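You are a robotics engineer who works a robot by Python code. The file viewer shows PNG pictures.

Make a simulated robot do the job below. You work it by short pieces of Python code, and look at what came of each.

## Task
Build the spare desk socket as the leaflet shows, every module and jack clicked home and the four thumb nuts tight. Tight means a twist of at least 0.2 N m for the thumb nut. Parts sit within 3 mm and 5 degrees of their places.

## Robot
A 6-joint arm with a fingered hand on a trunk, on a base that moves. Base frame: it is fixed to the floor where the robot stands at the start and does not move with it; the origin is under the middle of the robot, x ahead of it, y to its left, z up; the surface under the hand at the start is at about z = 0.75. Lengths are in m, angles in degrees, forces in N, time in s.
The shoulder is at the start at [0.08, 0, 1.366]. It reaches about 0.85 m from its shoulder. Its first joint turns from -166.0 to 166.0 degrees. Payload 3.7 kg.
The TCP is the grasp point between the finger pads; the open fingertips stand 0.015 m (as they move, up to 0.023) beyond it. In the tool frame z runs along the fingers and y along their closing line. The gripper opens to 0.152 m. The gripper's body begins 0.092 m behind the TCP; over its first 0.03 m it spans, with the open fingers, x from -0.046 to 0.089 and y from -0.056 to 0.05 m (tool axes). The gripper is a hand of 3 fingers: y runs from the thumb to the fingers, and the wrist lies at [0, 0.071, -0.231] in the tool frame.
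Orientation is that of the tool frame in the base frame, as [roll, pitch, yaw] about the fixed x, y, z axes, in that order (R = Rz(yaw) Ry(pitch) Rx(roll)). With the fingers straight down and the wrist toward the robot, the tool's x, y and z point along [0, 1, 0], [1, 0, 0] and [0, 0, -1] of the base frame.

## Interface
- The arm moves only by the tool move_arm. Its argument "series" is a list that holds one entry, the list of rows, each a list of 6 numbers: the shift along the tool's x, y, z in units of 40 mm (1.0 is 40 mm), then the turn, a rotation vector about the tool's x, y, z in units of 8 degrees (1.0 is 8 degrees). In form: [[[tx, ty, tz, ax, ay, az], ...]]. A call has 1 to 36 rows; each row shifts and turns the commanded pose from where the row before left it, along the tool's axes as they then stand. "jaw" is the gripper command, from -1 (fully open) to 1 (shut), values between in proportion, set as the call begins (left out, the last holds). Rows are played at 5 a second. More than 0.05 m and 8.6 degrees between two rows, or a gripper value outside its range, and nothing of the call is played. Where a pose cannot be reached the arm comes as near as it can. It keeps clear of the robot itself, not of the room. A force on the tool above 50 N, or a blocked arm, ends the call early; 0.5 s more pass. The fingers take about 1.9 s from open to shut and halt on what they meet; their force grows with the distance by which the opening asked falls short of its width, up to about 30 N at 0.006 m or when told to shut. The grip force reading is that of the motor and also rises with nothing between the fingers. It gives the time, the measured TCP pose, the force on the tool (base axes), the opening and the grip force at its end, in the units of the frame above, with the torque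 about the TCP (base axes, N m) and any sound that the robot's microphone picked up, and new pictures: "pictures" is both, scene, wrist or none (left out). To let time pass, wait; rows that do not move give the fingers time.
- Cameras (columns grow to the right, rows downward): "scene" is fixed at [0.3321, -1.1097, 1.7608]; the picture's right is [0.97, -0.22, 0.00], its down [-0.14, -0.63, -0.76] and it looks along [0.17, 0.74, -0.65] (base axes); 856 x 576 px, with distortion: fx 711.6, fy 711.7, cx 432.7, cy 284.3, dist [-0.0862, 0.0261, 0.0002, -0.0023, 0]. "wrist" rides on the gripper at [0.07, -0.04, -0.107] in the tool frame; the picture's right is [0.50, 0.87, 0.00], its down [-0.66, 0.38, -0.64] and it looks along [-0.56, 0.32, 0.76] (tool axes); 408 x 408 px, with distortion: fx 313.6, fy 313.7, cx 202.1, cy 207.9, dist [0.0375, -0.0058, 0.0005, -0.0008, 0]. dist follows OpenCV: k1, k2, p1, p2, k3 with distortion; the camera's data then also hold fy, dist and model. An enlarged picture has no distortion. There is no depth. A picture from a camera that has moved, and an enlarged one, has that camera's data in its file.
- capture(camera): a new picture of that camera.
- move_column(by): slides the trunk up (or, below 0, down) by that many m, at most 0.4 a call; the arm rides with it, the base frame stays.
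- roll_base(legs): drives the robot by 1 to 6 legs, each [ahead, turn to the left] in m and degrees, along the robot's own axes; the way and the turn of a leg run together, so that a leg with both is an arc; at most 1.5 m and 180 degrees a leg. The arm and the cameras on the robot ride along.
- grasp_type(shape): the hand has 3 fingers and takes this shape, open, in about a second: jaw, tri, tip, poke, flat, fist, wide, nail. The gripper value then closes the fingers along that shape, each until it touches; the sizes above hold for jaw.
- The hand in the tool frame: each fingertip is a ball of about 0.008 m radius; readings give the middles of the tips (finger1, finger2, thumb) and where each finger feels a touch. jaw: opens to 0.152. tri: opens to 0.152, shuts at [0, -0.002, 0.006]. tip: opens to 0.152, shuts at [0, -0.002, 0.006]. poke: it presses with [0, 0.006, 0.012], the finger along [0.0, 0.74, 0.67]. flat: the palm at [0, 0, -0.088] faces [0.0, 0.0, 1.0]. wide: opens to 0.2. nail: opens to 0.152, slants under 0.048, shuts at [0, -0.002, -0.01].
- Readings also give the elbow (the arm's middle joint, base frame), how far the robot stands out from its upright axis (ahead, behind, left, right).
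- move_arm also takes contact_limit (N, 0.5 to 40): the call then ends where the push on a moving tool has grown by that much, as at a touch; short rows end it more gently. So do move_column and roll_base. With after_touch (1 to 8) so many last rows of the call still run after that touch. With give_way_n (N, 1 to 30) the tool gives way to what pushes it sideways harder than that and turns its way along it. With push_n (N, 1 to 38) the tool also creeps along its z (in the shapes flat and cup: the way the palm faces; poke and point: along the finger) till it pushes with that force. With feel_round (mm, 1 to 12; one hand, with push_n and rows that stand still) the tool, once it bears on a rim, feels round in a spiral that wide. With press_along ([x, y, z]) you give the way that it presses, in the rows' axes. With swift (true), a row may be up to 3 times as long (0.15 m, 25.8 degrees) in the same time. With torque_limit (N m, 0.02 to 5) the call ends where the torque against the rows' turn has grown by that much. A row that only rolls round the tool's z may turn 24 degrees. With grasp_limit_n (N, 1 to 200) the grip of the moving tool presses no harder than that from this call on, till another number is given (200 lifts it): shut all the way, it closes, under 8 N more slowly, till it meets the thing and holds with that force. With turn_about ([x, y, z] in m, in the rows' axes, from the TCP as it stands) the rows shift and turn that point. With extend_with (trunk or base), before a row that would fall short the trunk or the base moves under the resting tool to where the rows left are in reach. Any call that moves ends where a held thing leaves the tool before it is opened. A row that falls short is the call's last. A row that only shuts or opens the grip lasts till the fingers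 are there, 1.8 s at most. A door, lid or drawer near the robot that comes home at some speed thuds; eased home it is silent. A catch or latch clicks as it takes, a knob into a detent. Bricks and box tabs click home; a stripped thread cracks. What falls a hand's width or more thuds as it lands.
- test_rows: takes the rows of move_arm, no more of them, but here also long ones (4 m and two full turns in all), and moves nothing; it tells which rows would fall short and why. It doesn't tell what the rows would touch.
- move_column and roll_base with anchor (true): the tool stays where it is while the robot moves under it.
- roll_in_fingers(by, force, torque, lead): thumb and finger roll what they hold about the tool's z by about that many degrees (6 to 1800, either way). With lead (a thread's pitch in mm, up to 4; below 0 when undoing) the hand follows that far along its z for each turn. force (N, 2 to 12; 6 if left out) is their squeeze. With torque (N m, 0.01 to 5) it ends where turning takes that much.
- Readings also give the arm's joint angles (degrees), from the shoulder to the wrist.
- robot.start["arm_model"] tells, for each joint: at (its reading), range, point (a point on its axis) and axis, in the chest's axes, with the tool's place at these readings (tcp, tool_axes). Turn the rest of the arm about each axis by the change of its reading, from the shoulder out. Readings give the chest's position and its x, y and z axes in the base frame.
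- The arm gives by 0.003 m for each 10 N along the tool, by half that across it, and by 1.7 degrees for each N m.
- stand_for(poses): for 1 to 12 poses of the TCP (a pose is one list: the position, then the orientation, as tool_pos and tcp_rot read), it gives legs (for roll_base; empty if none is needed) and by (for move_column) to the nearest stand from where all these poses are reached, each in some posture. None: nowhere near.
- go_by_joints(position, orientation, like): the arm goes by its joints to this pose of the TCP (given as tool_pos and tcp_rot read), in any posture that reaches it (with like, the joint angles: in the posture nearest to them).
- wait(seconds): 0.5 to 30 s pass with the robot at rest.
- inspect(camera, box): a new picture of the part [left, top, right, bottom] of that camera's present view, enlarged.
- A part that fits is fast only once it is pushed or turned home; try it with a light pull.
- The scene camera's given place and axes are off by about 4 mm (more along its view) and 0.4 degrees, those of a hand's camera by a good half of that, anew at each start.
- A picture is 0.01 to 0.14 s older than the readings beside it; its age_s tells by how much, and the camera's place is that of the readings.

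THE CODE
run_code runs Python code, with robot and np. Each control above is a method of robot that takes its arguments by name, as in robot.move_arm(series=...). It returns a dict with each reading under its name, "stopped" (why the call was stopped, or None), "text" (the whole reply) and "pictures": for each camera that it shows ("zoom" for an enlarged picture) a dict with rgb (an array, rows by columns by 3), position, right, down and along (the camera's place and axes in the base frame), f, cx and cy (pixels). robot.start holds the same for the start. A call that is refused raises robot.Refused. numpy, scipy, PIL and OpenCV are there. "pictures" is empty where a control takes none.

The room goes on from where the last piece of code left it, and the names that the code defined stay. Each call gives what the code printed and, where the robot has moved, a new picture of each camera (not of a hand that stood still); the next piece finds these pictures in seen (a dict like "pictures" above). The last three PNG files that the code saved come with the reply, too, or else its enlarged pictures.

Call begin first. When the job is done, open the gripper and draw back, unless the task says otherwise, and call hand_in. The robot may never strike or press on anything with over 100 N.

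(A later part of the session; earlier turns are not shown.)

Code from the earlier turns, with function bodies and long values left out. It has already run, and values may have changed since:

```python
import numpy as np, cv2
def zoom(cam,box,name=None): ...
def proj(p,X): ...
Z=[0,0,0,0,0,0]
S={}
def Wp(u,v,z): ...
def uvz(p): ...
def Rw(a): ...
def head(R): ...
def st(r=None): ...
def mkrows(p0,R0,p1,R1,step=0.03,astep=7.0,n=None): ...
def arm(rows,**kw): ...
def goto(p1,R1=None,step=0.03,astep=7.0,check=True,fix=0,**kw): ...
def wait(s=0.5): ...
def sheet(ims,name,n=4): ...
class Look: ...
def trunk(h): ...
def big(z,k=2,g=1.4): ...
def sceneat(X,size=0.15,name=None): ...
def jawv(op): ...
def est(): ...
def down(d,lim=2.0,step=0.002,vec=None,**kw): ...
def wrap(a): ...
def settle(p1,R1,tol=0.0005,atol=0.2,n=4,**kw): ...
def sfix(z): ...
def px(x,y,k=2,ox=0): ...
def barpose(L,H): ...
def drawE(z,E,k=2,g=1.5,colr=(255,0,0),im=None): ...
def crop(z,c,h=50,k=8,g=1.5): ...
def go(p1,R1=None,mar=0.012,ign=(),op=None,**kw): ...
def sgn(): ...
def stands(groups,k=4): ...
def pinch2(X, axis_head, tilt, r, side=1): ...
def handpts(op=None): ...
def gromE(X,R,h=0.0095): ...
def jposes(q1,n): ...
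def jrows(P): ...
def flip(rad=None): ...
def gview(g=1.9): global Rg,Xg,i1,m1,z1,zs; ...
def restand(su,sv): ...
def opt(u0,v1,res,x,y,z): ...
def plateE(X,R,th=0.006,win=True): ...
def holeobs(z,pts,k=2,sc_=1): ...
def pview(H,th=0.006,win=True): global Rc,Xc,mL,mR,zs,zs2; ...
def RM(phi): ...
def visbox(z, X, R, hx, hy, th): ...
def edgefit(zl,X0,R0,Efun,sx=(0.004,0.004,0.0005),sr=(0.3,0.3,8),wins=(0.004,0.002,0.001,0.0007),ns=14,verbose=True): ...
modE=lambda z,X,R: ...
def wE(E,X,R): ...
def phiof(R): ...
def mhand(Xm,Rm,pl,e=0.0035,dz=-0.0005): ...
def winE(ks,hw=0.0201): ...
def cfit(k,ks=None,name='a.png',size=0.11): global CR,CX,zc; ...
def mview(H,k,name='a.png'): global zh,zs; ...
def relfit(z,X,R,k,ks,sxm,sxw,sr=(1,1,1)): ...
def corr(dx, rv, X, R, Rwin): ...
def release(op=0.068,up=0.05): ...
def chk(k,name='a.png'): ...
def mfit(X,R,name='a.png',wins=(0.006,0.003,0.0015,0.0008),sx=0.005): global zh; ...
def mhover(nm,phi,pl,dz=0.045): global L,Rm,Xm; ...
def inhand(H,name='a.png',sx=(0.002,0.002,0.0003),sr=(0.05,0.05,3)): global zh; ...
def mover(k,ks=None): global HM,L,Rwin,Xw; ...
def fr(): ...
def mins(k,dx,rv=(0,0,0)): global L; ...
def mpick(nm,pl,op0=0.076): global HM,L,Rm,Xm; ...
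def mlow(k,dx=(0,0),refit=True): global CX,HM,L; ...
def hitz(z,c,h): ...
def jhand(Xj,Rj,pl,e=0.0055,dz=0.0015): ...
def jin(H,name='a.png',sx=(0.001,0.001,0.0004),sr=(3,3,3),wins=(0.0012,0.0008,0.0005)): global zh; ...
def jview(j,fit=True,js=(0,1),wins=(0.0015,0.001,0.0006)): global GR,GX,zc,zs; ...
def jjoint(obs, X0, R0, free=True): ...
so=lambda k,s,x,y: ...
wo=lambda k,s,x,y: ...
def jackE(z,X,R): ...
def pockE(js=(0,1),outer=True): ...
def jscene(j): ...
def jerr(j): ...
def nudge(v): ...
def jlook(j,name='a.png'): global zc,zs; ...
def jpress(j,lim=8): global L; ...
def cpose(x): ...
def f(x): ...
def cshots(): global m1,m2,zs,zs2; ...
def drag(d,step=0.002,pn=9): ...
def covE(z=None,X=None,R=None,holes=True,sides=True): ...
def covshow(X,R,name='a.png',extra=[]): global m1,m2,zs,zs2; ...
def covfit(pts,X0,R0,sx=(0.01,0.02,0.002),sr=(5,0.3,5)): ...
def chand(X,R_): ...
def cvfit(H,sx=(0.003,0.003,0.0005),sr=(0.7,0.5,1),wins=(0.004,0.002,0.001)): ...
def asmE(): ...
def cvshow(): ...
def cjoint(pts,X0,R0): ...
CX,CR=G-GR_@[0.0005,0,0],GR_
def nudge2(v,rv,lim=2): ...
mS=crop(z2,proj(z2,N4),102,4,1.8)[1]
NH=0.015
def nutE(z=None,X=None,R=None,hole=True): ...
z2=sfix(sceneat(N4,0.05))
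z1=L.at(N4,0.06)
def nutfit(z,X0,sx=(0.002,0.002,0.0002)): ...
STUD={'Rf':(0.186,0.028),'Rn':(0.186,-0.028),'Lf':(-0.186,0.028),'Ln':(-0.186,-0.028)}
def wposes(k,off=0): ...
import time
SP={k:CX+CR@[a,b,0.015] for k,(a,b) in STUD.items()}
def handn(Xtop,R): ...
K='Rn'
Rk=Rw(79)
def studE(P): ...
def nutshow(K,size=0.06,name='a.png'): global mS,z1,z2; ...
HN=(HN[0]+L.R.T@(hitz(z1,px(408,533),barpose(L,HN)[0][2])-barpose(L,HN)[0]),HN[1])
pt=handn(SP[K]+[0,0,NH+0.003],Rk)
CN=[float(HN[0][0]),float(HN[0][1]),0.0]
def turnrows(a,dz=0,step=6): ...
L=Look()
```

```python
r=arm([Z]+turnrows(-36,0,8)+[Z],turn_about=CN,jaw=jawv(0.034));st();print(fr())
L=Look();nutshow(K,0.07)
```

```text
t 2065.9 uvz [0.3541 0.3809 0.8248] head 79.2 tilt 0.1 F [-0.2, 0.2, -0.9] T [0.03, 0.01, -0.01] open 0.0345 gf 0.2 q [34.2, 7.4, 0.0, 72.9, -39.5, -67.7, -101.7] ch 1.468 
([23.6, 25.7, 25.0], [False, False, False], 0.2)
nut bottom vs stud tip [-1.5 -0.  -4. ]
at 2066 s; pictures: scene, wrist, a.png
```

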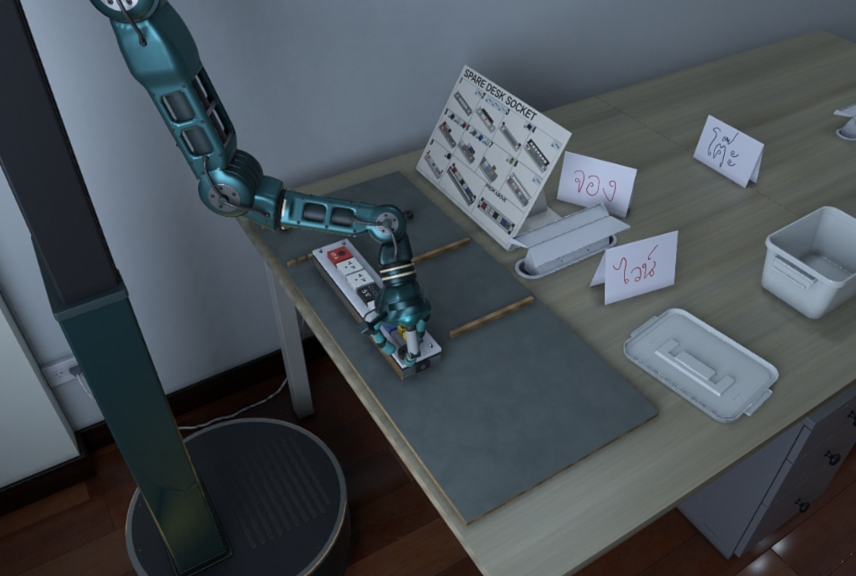

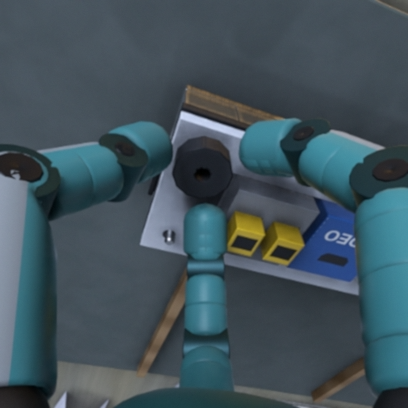

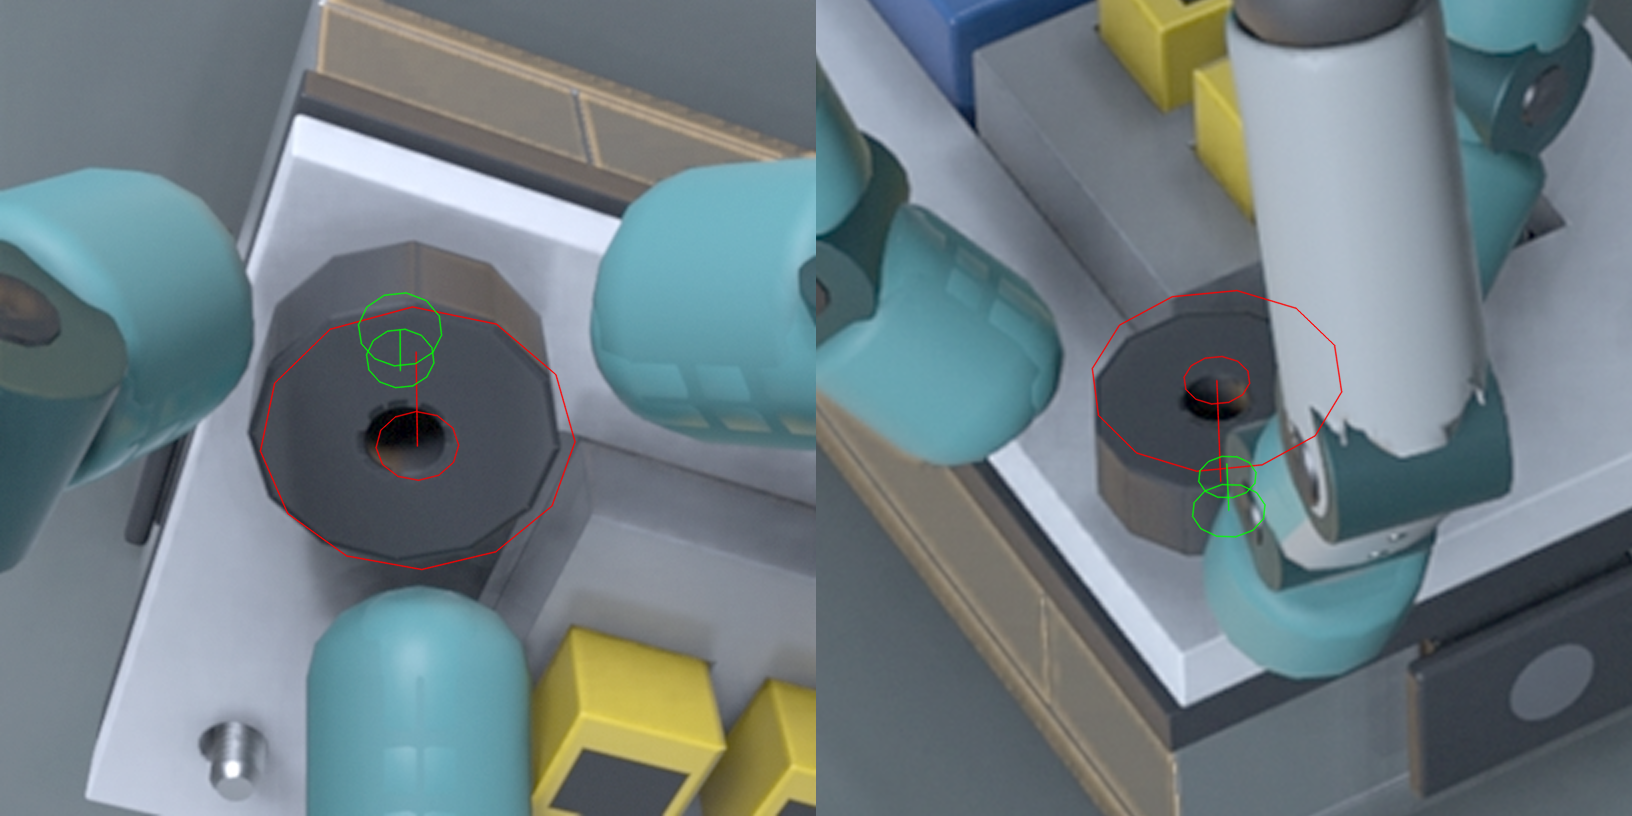

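```python
def sounds(): return [l for l in S['text'].split('\n') if any(w in l for w in('sound','heard','crack','click','snap','thud'))]
def stroke(A=36,gl=6,tl=0.08,pitch=0.001,step=6,op=0.034,back=True):
    arm([Z]*3,jaw=jawv(0.016),grasp_limit_n=gl);f0=fr();F0=S['mean force'];h0=head(est()[1]);s0=sounds()
    r=arm(turnrows(A,pitch*A/360,step),turn_about=CN,torque_limit=tl);sp=r['stopped'];h1=head(est()[1]);T=S['ft_torque'];F=S['ft_force'];s1=sounds()
    print('close',f0[0],f0[2],np.round(uvz(np.array(F0)),1),'turned %.1f'%wrap(h0-h1),'F',np.round(uvz(np.array(F)),1),'Tz',T[2],'z %.4f'%est()[0][2],sp or '',s0 or '',s1 or '')
    if sp or not back: return sp or 'held'
    arm([Z]+turnrows(-A,0,8),turn_about=CN,jaw=jawv(op))
    return None
zA=z2
for i in range(5):
    if stroke():break
L=Look();nutshow(K,0.07)
```

```text
close [19.1, 16.3, 21.5] 4.7 [ 0.2  0.1 -0.1] turned 35.9 F [ 0.3  0.9 -0.2] Tz 0.03 z 0.8243   
close [19.2, 17.3, 21.2] 4.4 [ 0.  -0.5 -0. ] turned 35.8 F [-1.2 -2.1 -1.2] Tz 0.02 z 0.8240   
close [19.6, 17.8, 20.3] 4.2 [ 0.3 -0.3 -0. ] turned 36.0 F [0.6 0.2 0.1] Tz 0.03 z 0.8243   
close [19.2, 17.4, 19.6] 4.2 [ 0.8  0.  -0. ] turned 36.1 F [ 3.8 -0.8  0.3] Tz -0.01 z 0.8245   
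close [19.4, 18.5, 19.7] 4.4 [ 0.4 -0.3  0.4] turned 35.9 F [ 2.2 -2.1  0. ] Tz 0.03 z 0.8245   
nut bottom vs stud tip [-0.4 -0.6 -3.3]
at 2096 s; pictures: scene, wrist, a.png
```

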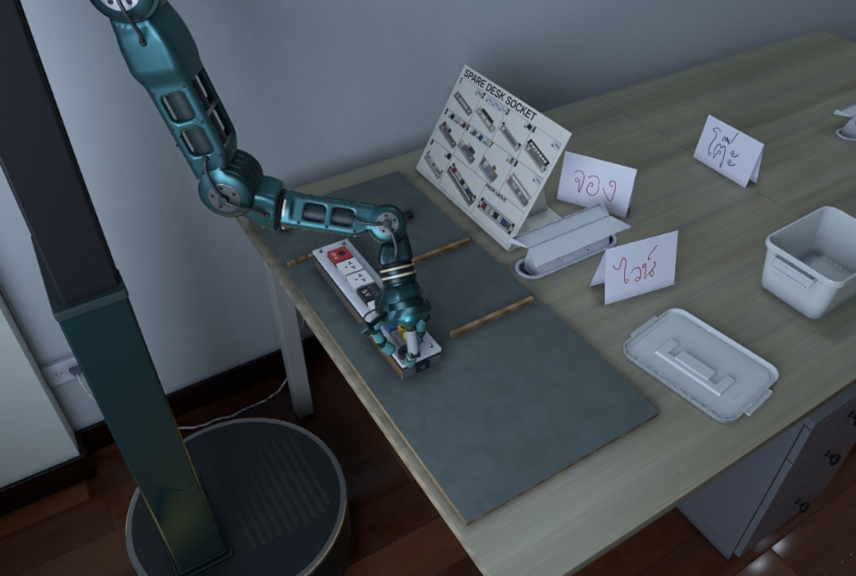

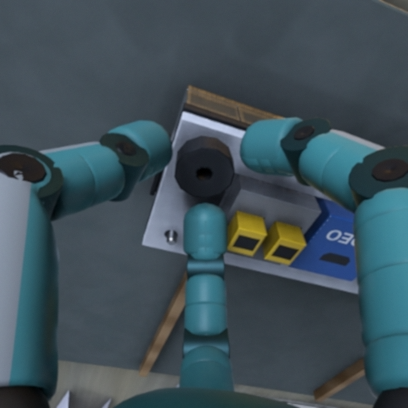

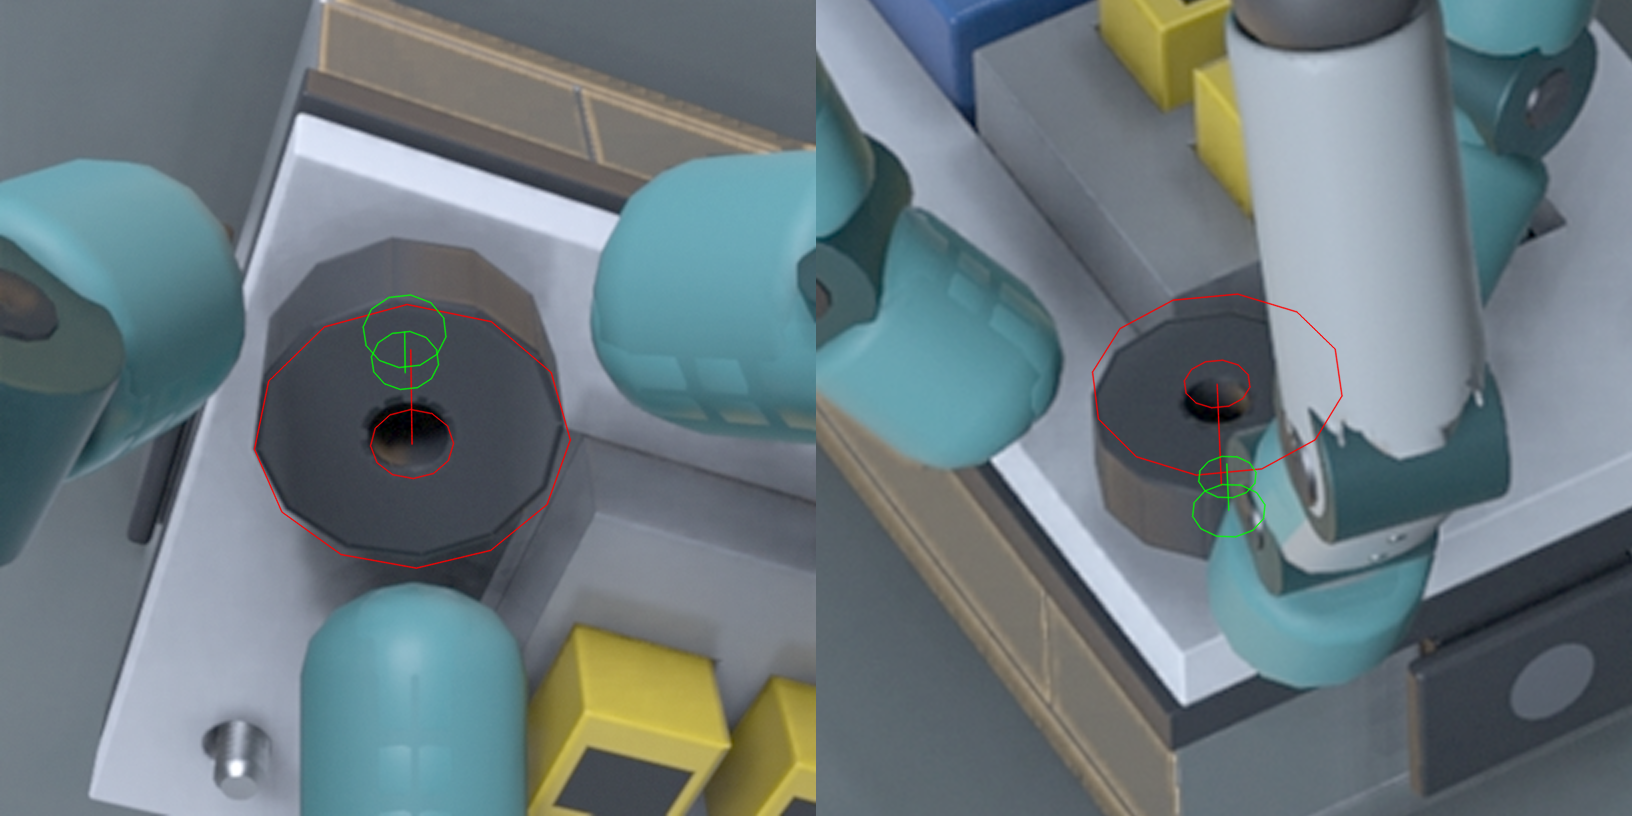

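```python
NS={'top':0.8210,'turn':216,'xy':SP[K][:2].copy()}
def startpose(h=None):
    R=Rw(NS['h'] if h is None else h);return np.r_[NS['xy'],NS['top']+0.002]-R@np.array(CN),R
def swingback(op=0.034):
    p,R=est();p1,R1=startpose();arm([Z]+mkrows(p,R,p1,R1,0.01,8),jaw=jawv(op))
    p,R=est()
    if np.linalg.norm(p-p1)>0.0013: arm(mkrows(p,R,p1,R1,0.01,8))
def stroke(A=36,gl=6,tl=0.08,pitch=0.001,step=6,op=0.034,back=True):
    arm([Z]*3,jaw=jawv(0.016),grasp_limit_n=gl);f0=fr();F0=S['mean force'];h0=head(est()[1]);s0=sounds()
    r=arm(turnrows(A,pitch*A/360,step),turn_about=CN,torque_limit=tl);sp=r['stopped'];h1=head(est()[1]);T=S['ft_torque'];F=S['ft_force'];s1=sounds()
    a=wrap(h0-h1);NS['turn']+=a;NS['top']=max(NS['top']-pitch*a/360,0.8183)
    print('%4.0f'%NS['turn'],f0[0],f0[2],np.round(uvz(np.array(F0)),1),'a %.1f'%a,'F',np.round(uvz(np.array(F)),1),'Tz',T[2],'z %.4f'%est()[0][2],(sp or '')[:60],s0 or '',s1 or '')
    if sp or not back: return sp or 'held'
    swingback(op)
    return None
NS['h']=80
swingback()
t0=time.time()
for i in range(16):
    if stroke(37):break
print(time.time()-t0)
L=Look();nutshow(K,0.07)
```

```text
253 [19.0, 17.1, 18.5] 6.4 [ 1.3 -0.8  0.3] a 37.0 F [ 2.8 -2.7  0.5] Tz 0.03 z 0.8223   
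 290 [20.2, 18.4, 19.5] 5.0 [ 0.2 -0.7  0. ] a 36.9 F [ 0.4 -2.7  0. ] Tz 0.03 z 0.8223   
 327 [18.4, 16.5, 19.6] 6.4 [ 0.3 -0.2  0.2] a 37.4 F [ 1.5 -1.5 -1.1] Tz 0.04 z 0.8235   
 364 [20.0, 17.0, 19.0] 5.7 [ 1.  -0.1 -0.1] a 37.0 F [ 2.4 -1.6  1.7] Tz 0.0 z 0.8240   
 401 [18.6, 18.2, 19.9] 6.4 [ 0.7 -0.   0.4] a 37.1 F [-0.9 -1.9 -0.4] Tz 0.03 z 0.8230   
 438 [19.5, 18.0, 20.0] 4.1 [ 0.4 -0.5  0.1] a 37.2 F [ 1.5 -2.6  0.6] Tz 0.03 z 0.8223   
 475 [19.4, 18.2, 18.6] 4.7 [-0.2 -0.6  0.1] a 37.0 F [-1.4 -2.7  0.3] Tz 0.02 z 0.8228   
 513 [18.5, 17.4, 19.8] 6.6 [ 0.2 -0.1  0.2] a 37.4 F [1.7 0.  0.5] Tz 0.05 z 0.8214   
 550 [19.1, 18.2, 19.1] 4.1 [ 0.4 -0.3  0.2] a 36.7 F [ 3.2 -2.5 -0.1] Tz 0.02 z 0.8218   
 586 [19.5, 17.5, 18.9] 5.4 [ 0.8 -0.4 -0.1] a 36.6 F [ 2.  -3.3 -1.1] Tz 0.01 z 0.8218   
 623 [21.0, 16.0, 20.0] 4.4 [ 0.3 -0.7 -0.1] a 36.6 F [-0.7 -3.3  0.7] Tz 0.05 z 0.8204   
 660 [19.5, 17.2, 18.9] 3.9 [ 0.4 -0.4  0. ] a 37.1 F [ 2.2 -2.7 -0.6] Tz 0.0 z 0.8224   
 697 [20.0, 17.7, 20.1] 4.4 [ 0.4 -0.6  0. ] a 37.2 F [2.  0.5 0.5] Tz 0.03 z 0.8216   
 734 [20.2, 17.4, 19.9] 4.0 [ 1.  -0.2  0.1] a 37.0 F [ 0.9 -1.6  0.8] Tz 0.01 z 0.8211   
 771 [20.0, 17.5, 18.6] 6.4 [ 1.1 -0.8 -0. ] a 37.1 F [ 1.  -2.6 -0.4] Tz 0.04 z 0.8213   
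 808 [19.8, 15.8, 21.5] 3.8 [ 0.3 -0.5  0. ] a 36.7 F [ 1.5 -0.8  0.6] Tz 0.05 z 0.8204   
258.46744537353516
nut bottom vs stud tip [ 0.6  0.2 -8. ]
at 2196 s; pictures: scene, wrist, a.png
```

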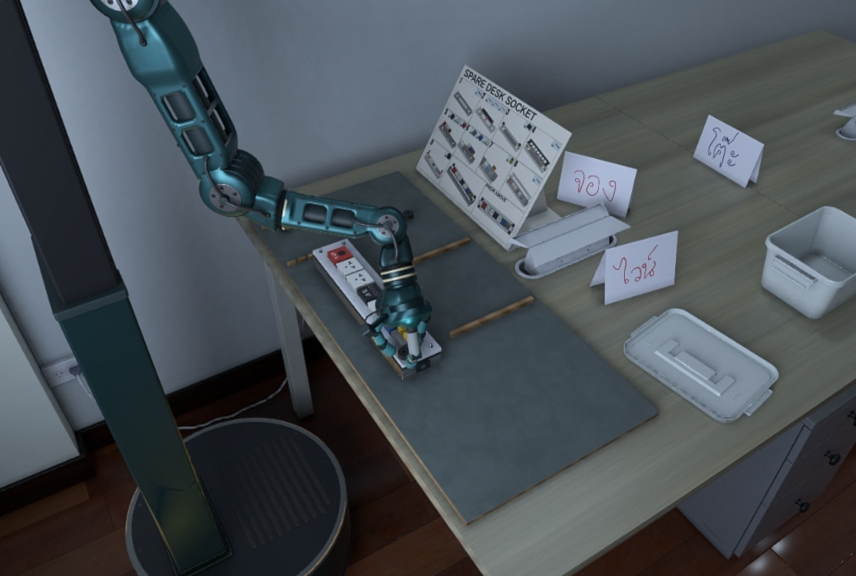

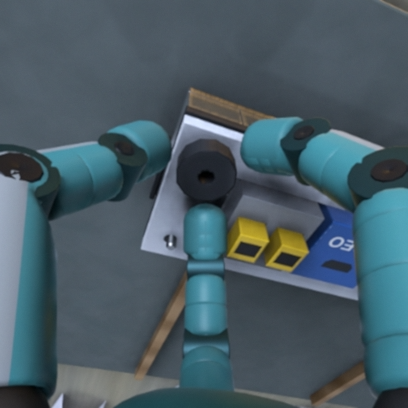

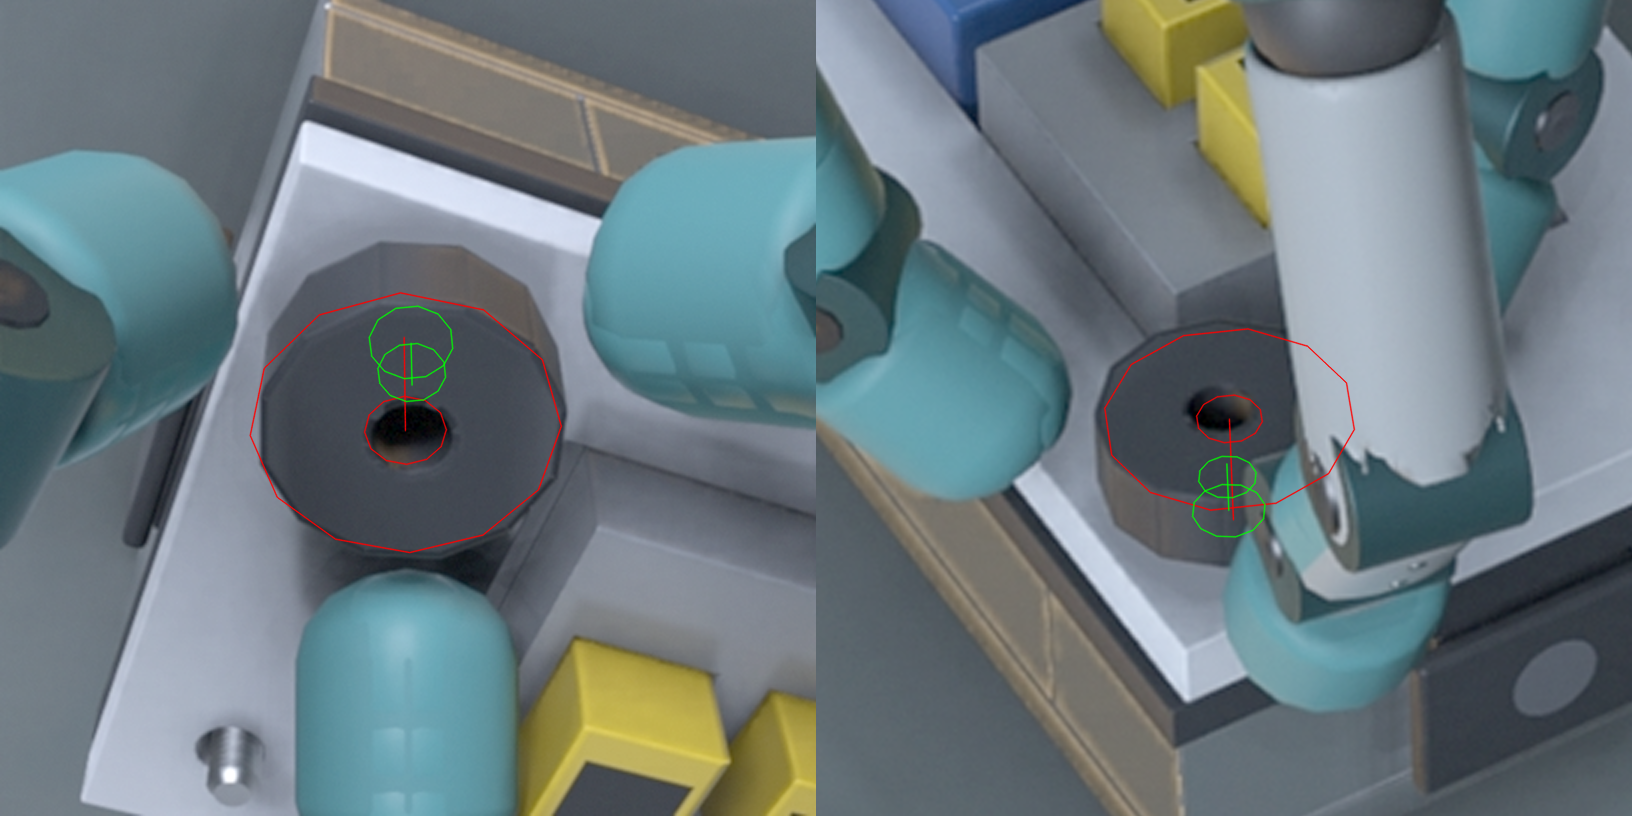

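```python
for i in range(16):
    if stroke(37):break
L=Look();nutshow(K,0.07)
```

```text
 845 [19.8, 18.3, 18.2] 3.8 [-0.2 -0.4 -0.1] a 36.7 F [ 0.2 -2.   0.9] Tz 0.03 z 0.8201   
 882 [18.4, 18.2, 19.0] 4.2 [ 0.3 -0.2  0.4] a 37.2 F [-0.7 -1.8  1.2] Tz 0.03 z 0.8205   
 919 [19.3, 15.9, 20.3] 6.2 [ 1.3 -0.8  0. ] a 37.0 F [ 2.5 -2.8  1.3] Tz -0.01 z 0.8205   
 956 [20.9, 17.9, 19.9] 4.0 [ 0.2 -0.5  0. ] a 37.1 F [ 1.3 -2.4  0.8] Tz 0.04 z 0.8203   
 993 [18.8, 18.0, 20.5] 4.3 [ 0.3 -0.7  0. ] a 37.0 F [ 1.9 -2.4 -0.5] Tz 0.05 z 0.8199   
1030 [19.7, 18.6, 18.6] 4.3 [-0.2 -0.5  0.1] a 37.0 F [ 0.2 -3.2  0.4] Tz 0.04 z 0.8203   
1067 [20.6, 16.4, 18.8] 5.1 [ 0.6 -0.4  0.1] a 37.0 F [ 2.7 -1.8 -0.5] Tz 0.05 z 0.8192   
1104 [19.5, 16.9, 19.4] 4.1 [ 0.5 -0.4  0. ] a 37.3 F [-0.6 -2.1  0.6] Tz 0.04 z 0.8196   
1141 [20.3, 17.2, 20.6] 3.9 [ 0.3 -0.5  0.1] a 37.0 F [-0.6 -0.9  0.5] Tz 0.04 z 0.8198   
1179 [19.0, 17.8, 18.3] 6.2 [-0.   0.1  0.1] a 37.1 F [ 0.3 -0.6  0.7] Tz 0.01 z 0.8206   
1216 [20.5, 18.9, 17.7] 5.2 [-0.3 -0.1  0.4] a 37.1 F [-1.6 -3.4 -0.1] Tz 0.0 z 0.8191   
1253 [20.2, 17.7, 19.7] 4.2 [ 0.4 -0.7 -0.2] a 37.1 F [ 0.3 -2.5  0.4] Tz 0.07 z 0.8204   
1290 [19.4, 18.3, 20.9] 5.0 [ 0.  -0.4  0.1] a 37.1 F [-1.4 -3.1  0.3] Tz 0.02 z 0.8196   
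1327 [19.3, 18.1, 19.1] 4.6 [ 0.1 -0.5  0.4] a 37.4 F [-0.7 -1.4 -0.7] Tz -0.02 z 0.8207   
1365 [18.7, 18.4, 20.0] 4.6 [-0.1  0.2  0.2] a 37.4 F [-1.7  0.8  1.8] Tz 0.0 z 0.8193   
1401 [18.3, 18.2, 19.6] 4.7 [ 0.5 -0.2 -0.1] a 36.7 F [0.4 1.1 0.4] Tz 0.0 z 0.8194   
nut bottom vs stud tip [-0.1  1.1 -7. ]
at 2293 s; pictures: scene, wrist, a.png
```

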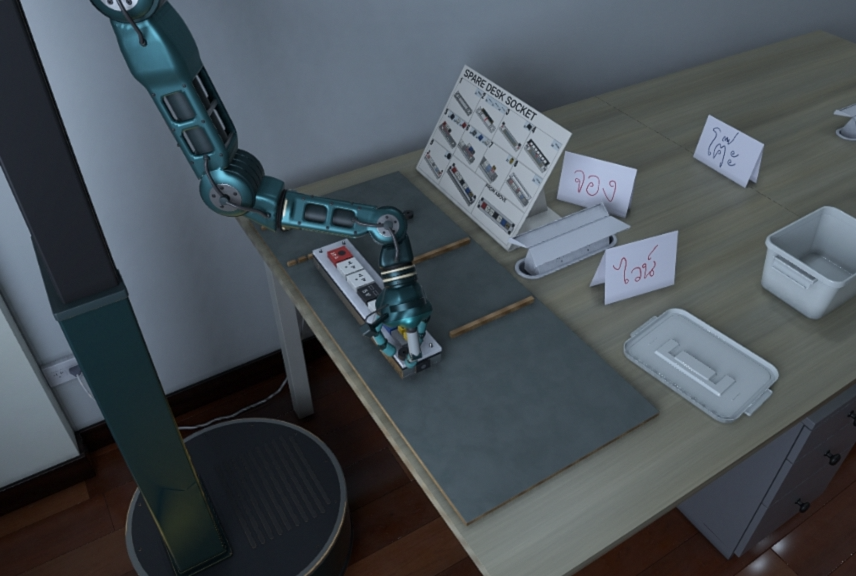

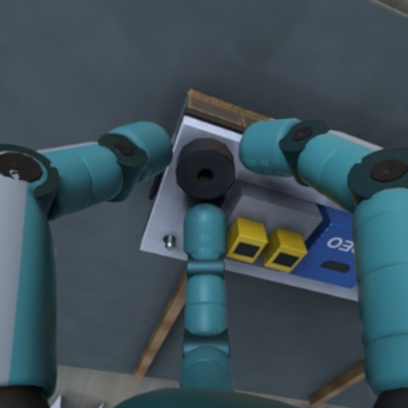

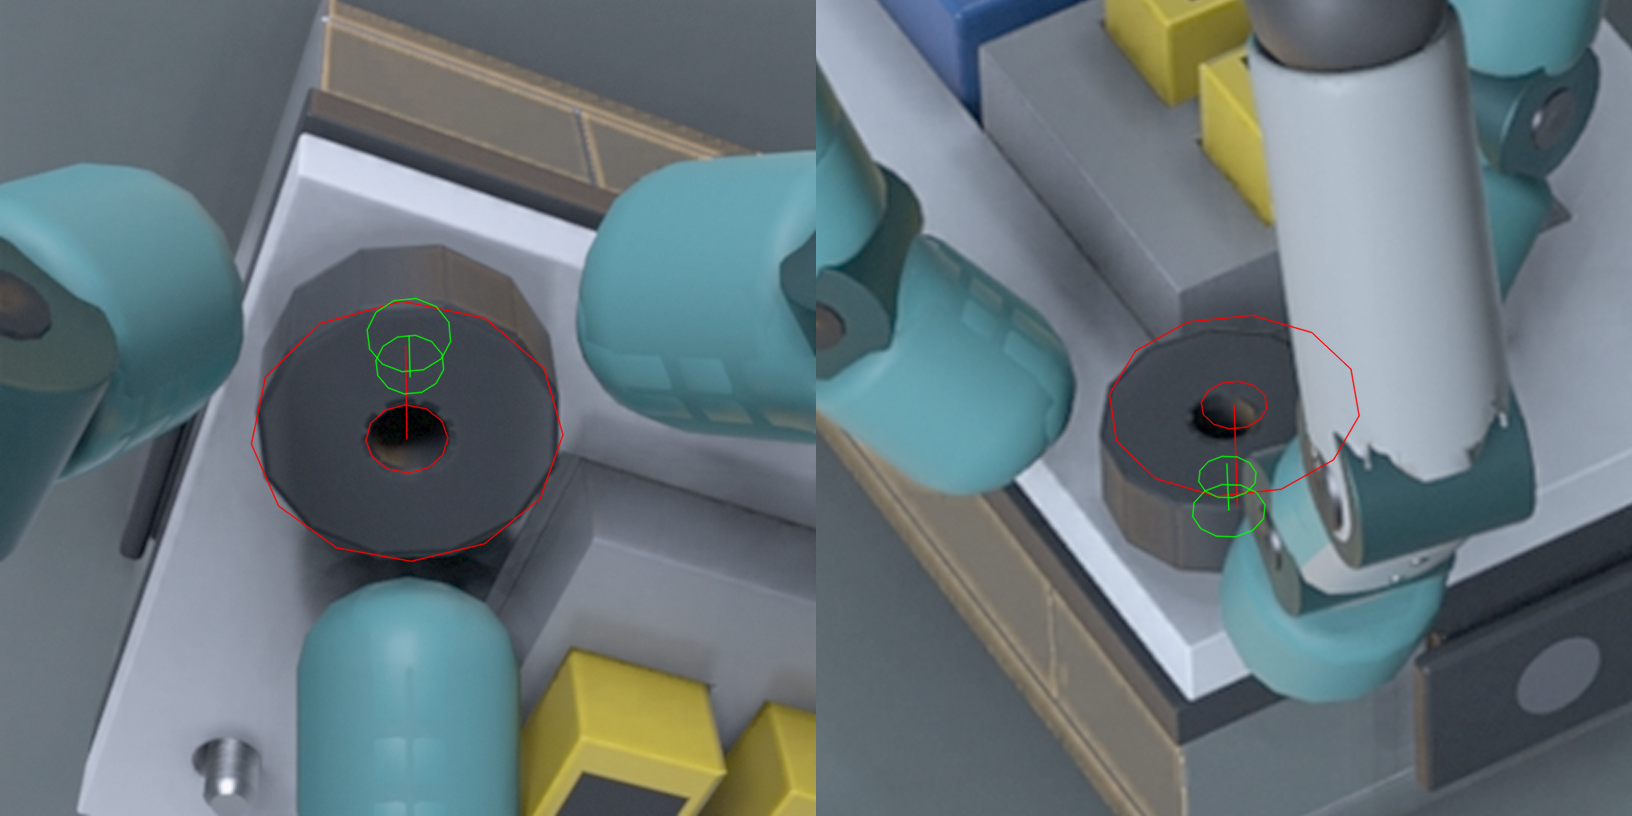

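```python
def nutpic():
    z=zoom('wrist',[204-40,172-40,204+40,172+40]);return big(z,2,2.0)
def meanT(n=5):
    T=[];F=[]
    for i in range(n):
        wait(0.5);T.append(S['ft_torque']);F.append(S['mean force'])
    return np.mean(T,0).round(3),np.round(uvz(np.mean(F,0)),2)
print('open',meanT())
arm([Z]*3,jaw=jawv(0.012),grasp_limit_n=12);print(fr(),meanT());i1=nutpic()
r=arm(turnrows(20,0,4),turn_about=CN,torque_limit=0.1);st();print(fr(),meanT());i2=nutpic()
sheet([i1,i2],'a.png',2)
```

```text
open (array([0.014, 0.004, 0.004]), array([-0.01,  0.07, -0.17]))
([18.4, 18.5, 19.6], [True, True, True], 8.2) (array([-0.012,  0.02 ,  0.014]), array([ 0.48, -1.29, -0.06]))
t 2300.7 uvz [0.3549 0.3836 0.8205] head 60.0 tilt 0.2 F [-3.1, -1.1, -0.7] T [-0.01, 0.03, 0.04] open 0.025 gf 12.0 q [33.0, 12.6, 0.0, 64.6, -41.2, -78.6, -83.9] ch 1.468 
   | touch: [[0.0113, 0.008, 0.005], [-0.0087, 0.0059, 0.0035], [0.0018, -0.013, 0.0046]]
([18.7, 15.6, 19.6], [True, True, True], 12.0) (array([0.006, 0.014, 0.018]), array([-0.03, -3.46, -0.16]))
at 2303 s; pictures: scene, wrist, a.png
```

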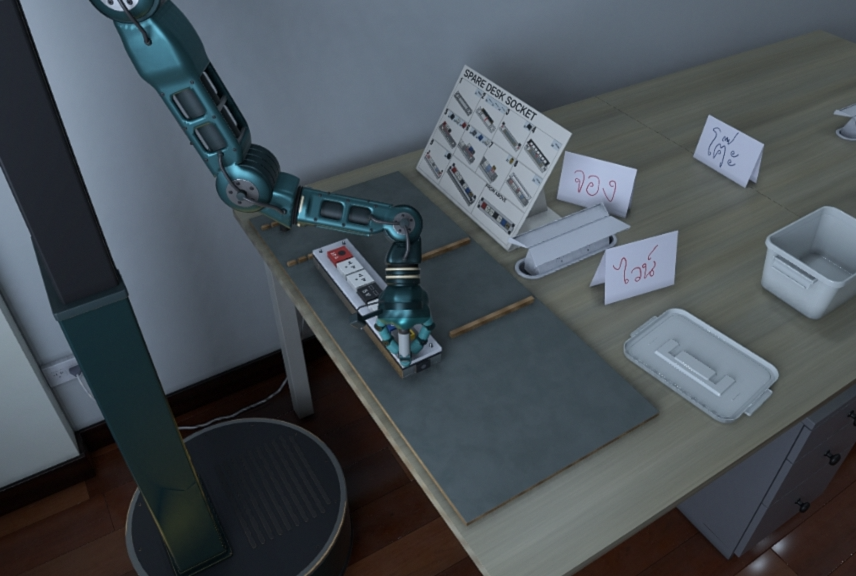

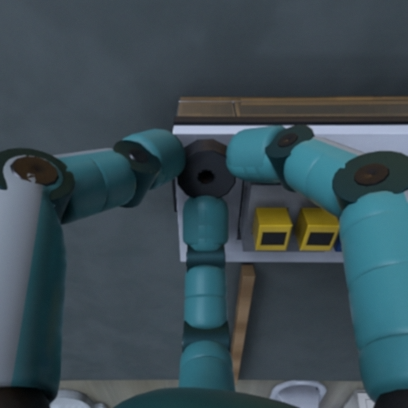

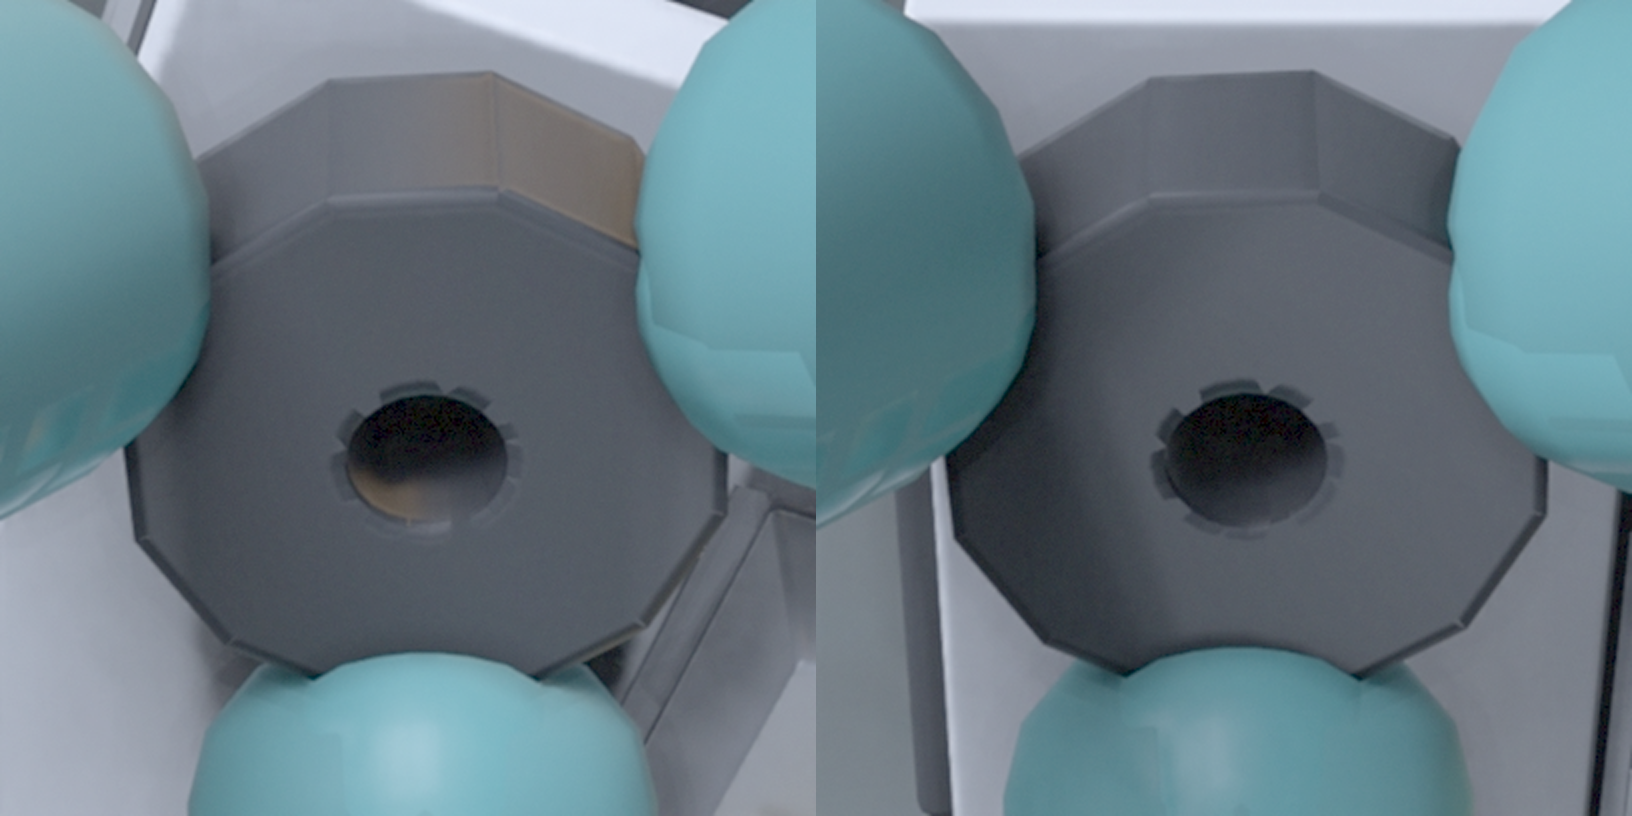

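```python
NS['turn']+=20;NS['xy']=NS['xy']+Wp(0,0.0003,0)[:2]
swingback()
for i in range(10):
    if stroke(37,gl=9,tl=0.07):break
L=Look();nutshow(K,0.07)
```

```text
1459 [18.2, 18.2, 19.1] 6.4 [ 0.7  0.1 -0.1] a 37.4 F [-0.9  1.8  0.2] Tz 0.0 z 0.8195   
1496 [18.1, 17.5, 18.4] 6.5 [ 0.9 -0.  -0.3] a 37.1 F [-0.3  0.2 -0.6] Tz 0.05 z 0.8195   
1533 [19.9, 16.8, 19.2] 6.5 [ 0.6 -0.3  0.3] a 37.1 F [ 2.5 -1.1 -0.4] Tz 0.11 z 0.8217   
1568 [19.7, 18.1, 19.2] 6.2 [-0.1 -0.4  0. ] a 34.7 F [-1.4 -1.2  0.1] Tz 0.05 z 0.8203 stopped in row 7: the torque grew by the amount asked; the c  
nut bottom vs stud tip [-0.5  1.2 -8.1]
at 2332 s; pictures: scene, wrist, a.png
```

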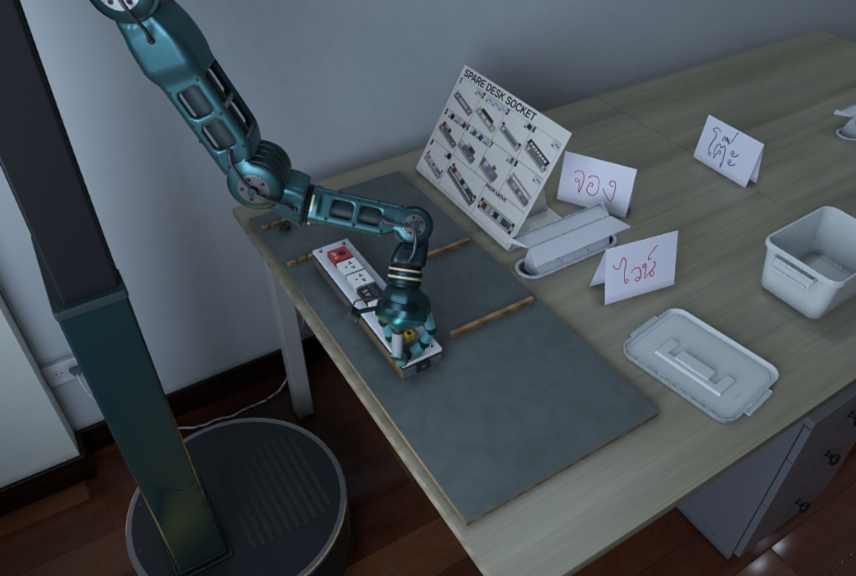

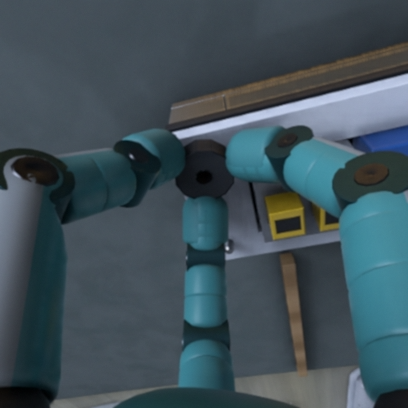

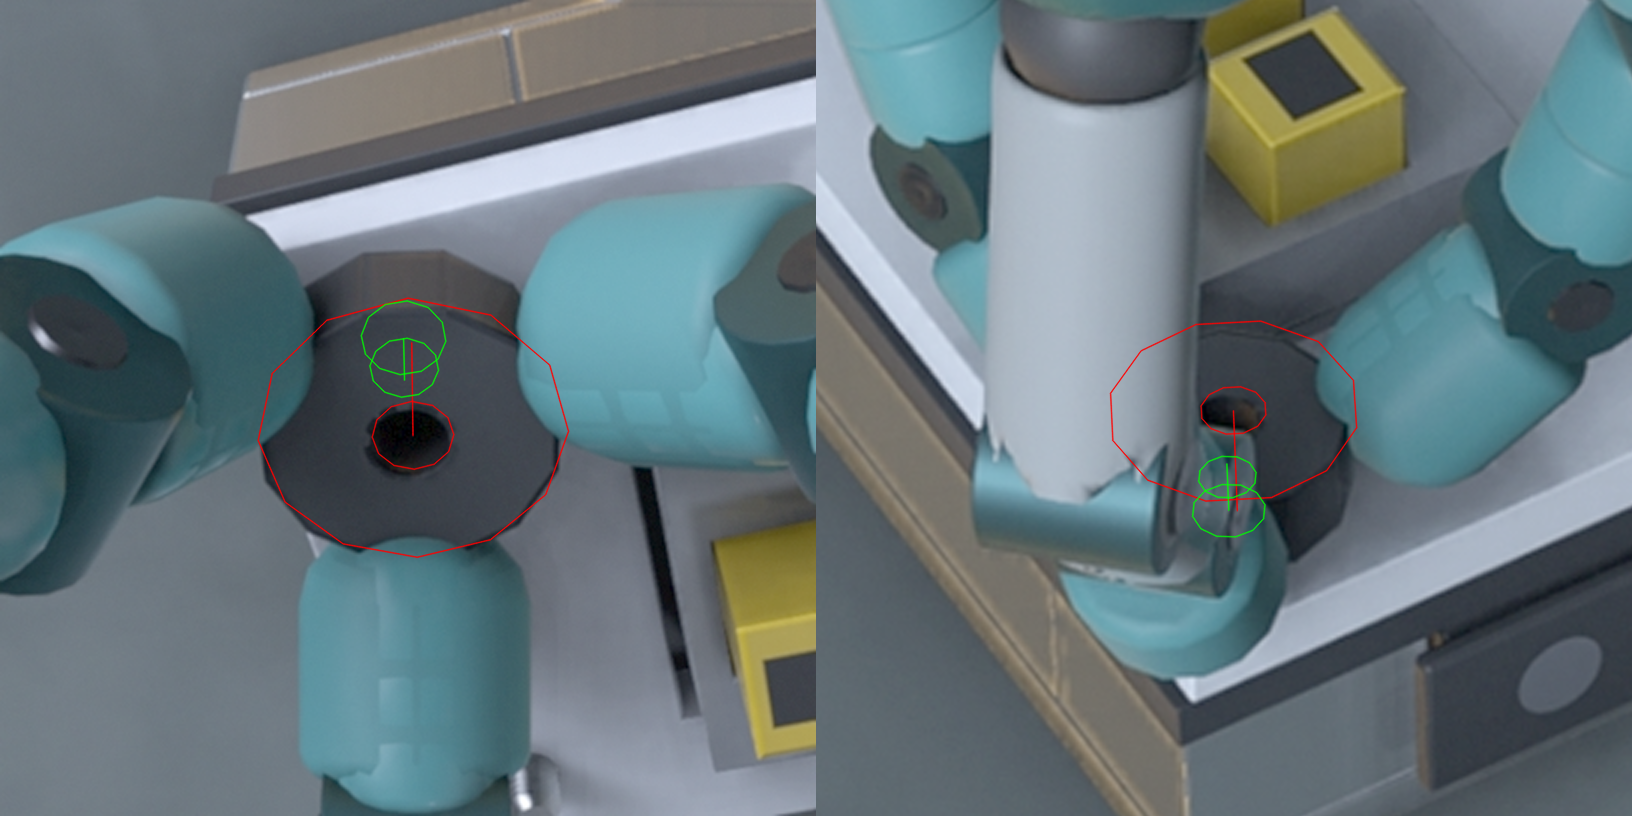

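```python
NS['xy']=NS['xy']+Wp(0,0.0003,0)[:2];NS['top']=0.8178
swingback();T0=meanT(6)[0];print('zero',T0)
arm([Z]*3,jaw=jawv(0.016),grasp_limit_n=7);arm([Z]*4,jaw=jawv(0.004),grasp_limit_n=24);wait(1);print(fr(),meanT());ims=[nutpic()]
for i in range(4):
    r=arm(turnrows(5,0,2.5),turn_about=CN,torque_limit=0.25);T,F=meanT(4);print('head %.1f'%head(est()[1]),fr(),T,F,r['stopped'],sounds())
    if T[2]>0.26 or r['stopped']:break
ims.append(nutpic());sheet(ims,'a.png',2)
```

```text
zero [0.003 0.002 0.008]
([18.6, 17.2, 18.0], [True, True, True], 16.2) (array([ 0.002,  0.016, -0.01 ]), array([ 0.01, -0.68, -0.17]))
head 75.0 ([18.6, 16.1, 16.8], [True, True, True], 23.8) [0.002 0.018 0.042] [ 0.25 -0.58 -0.01] None []
head 70.2 ([18.6, 16.1, 15.8], [True, True, True], 23.4) [0.022 0.022 0.085] [ 0.15 -0.48 -0.06] None []
head 64.9 ([18.6, 16.1, 16.9], [True, True, True], 24.3) [0.015 0.015 0.105] [ 2.25 -1.58 -0.02] None []
head 60.1 ([18.6, 16.1, 16.9], [True, True, True], 23.8) [0.005 0.    0.112] [ 1.15 -3.32 -0.07] None []
at 2356 s; pictures: scene, wrist, a.png
```

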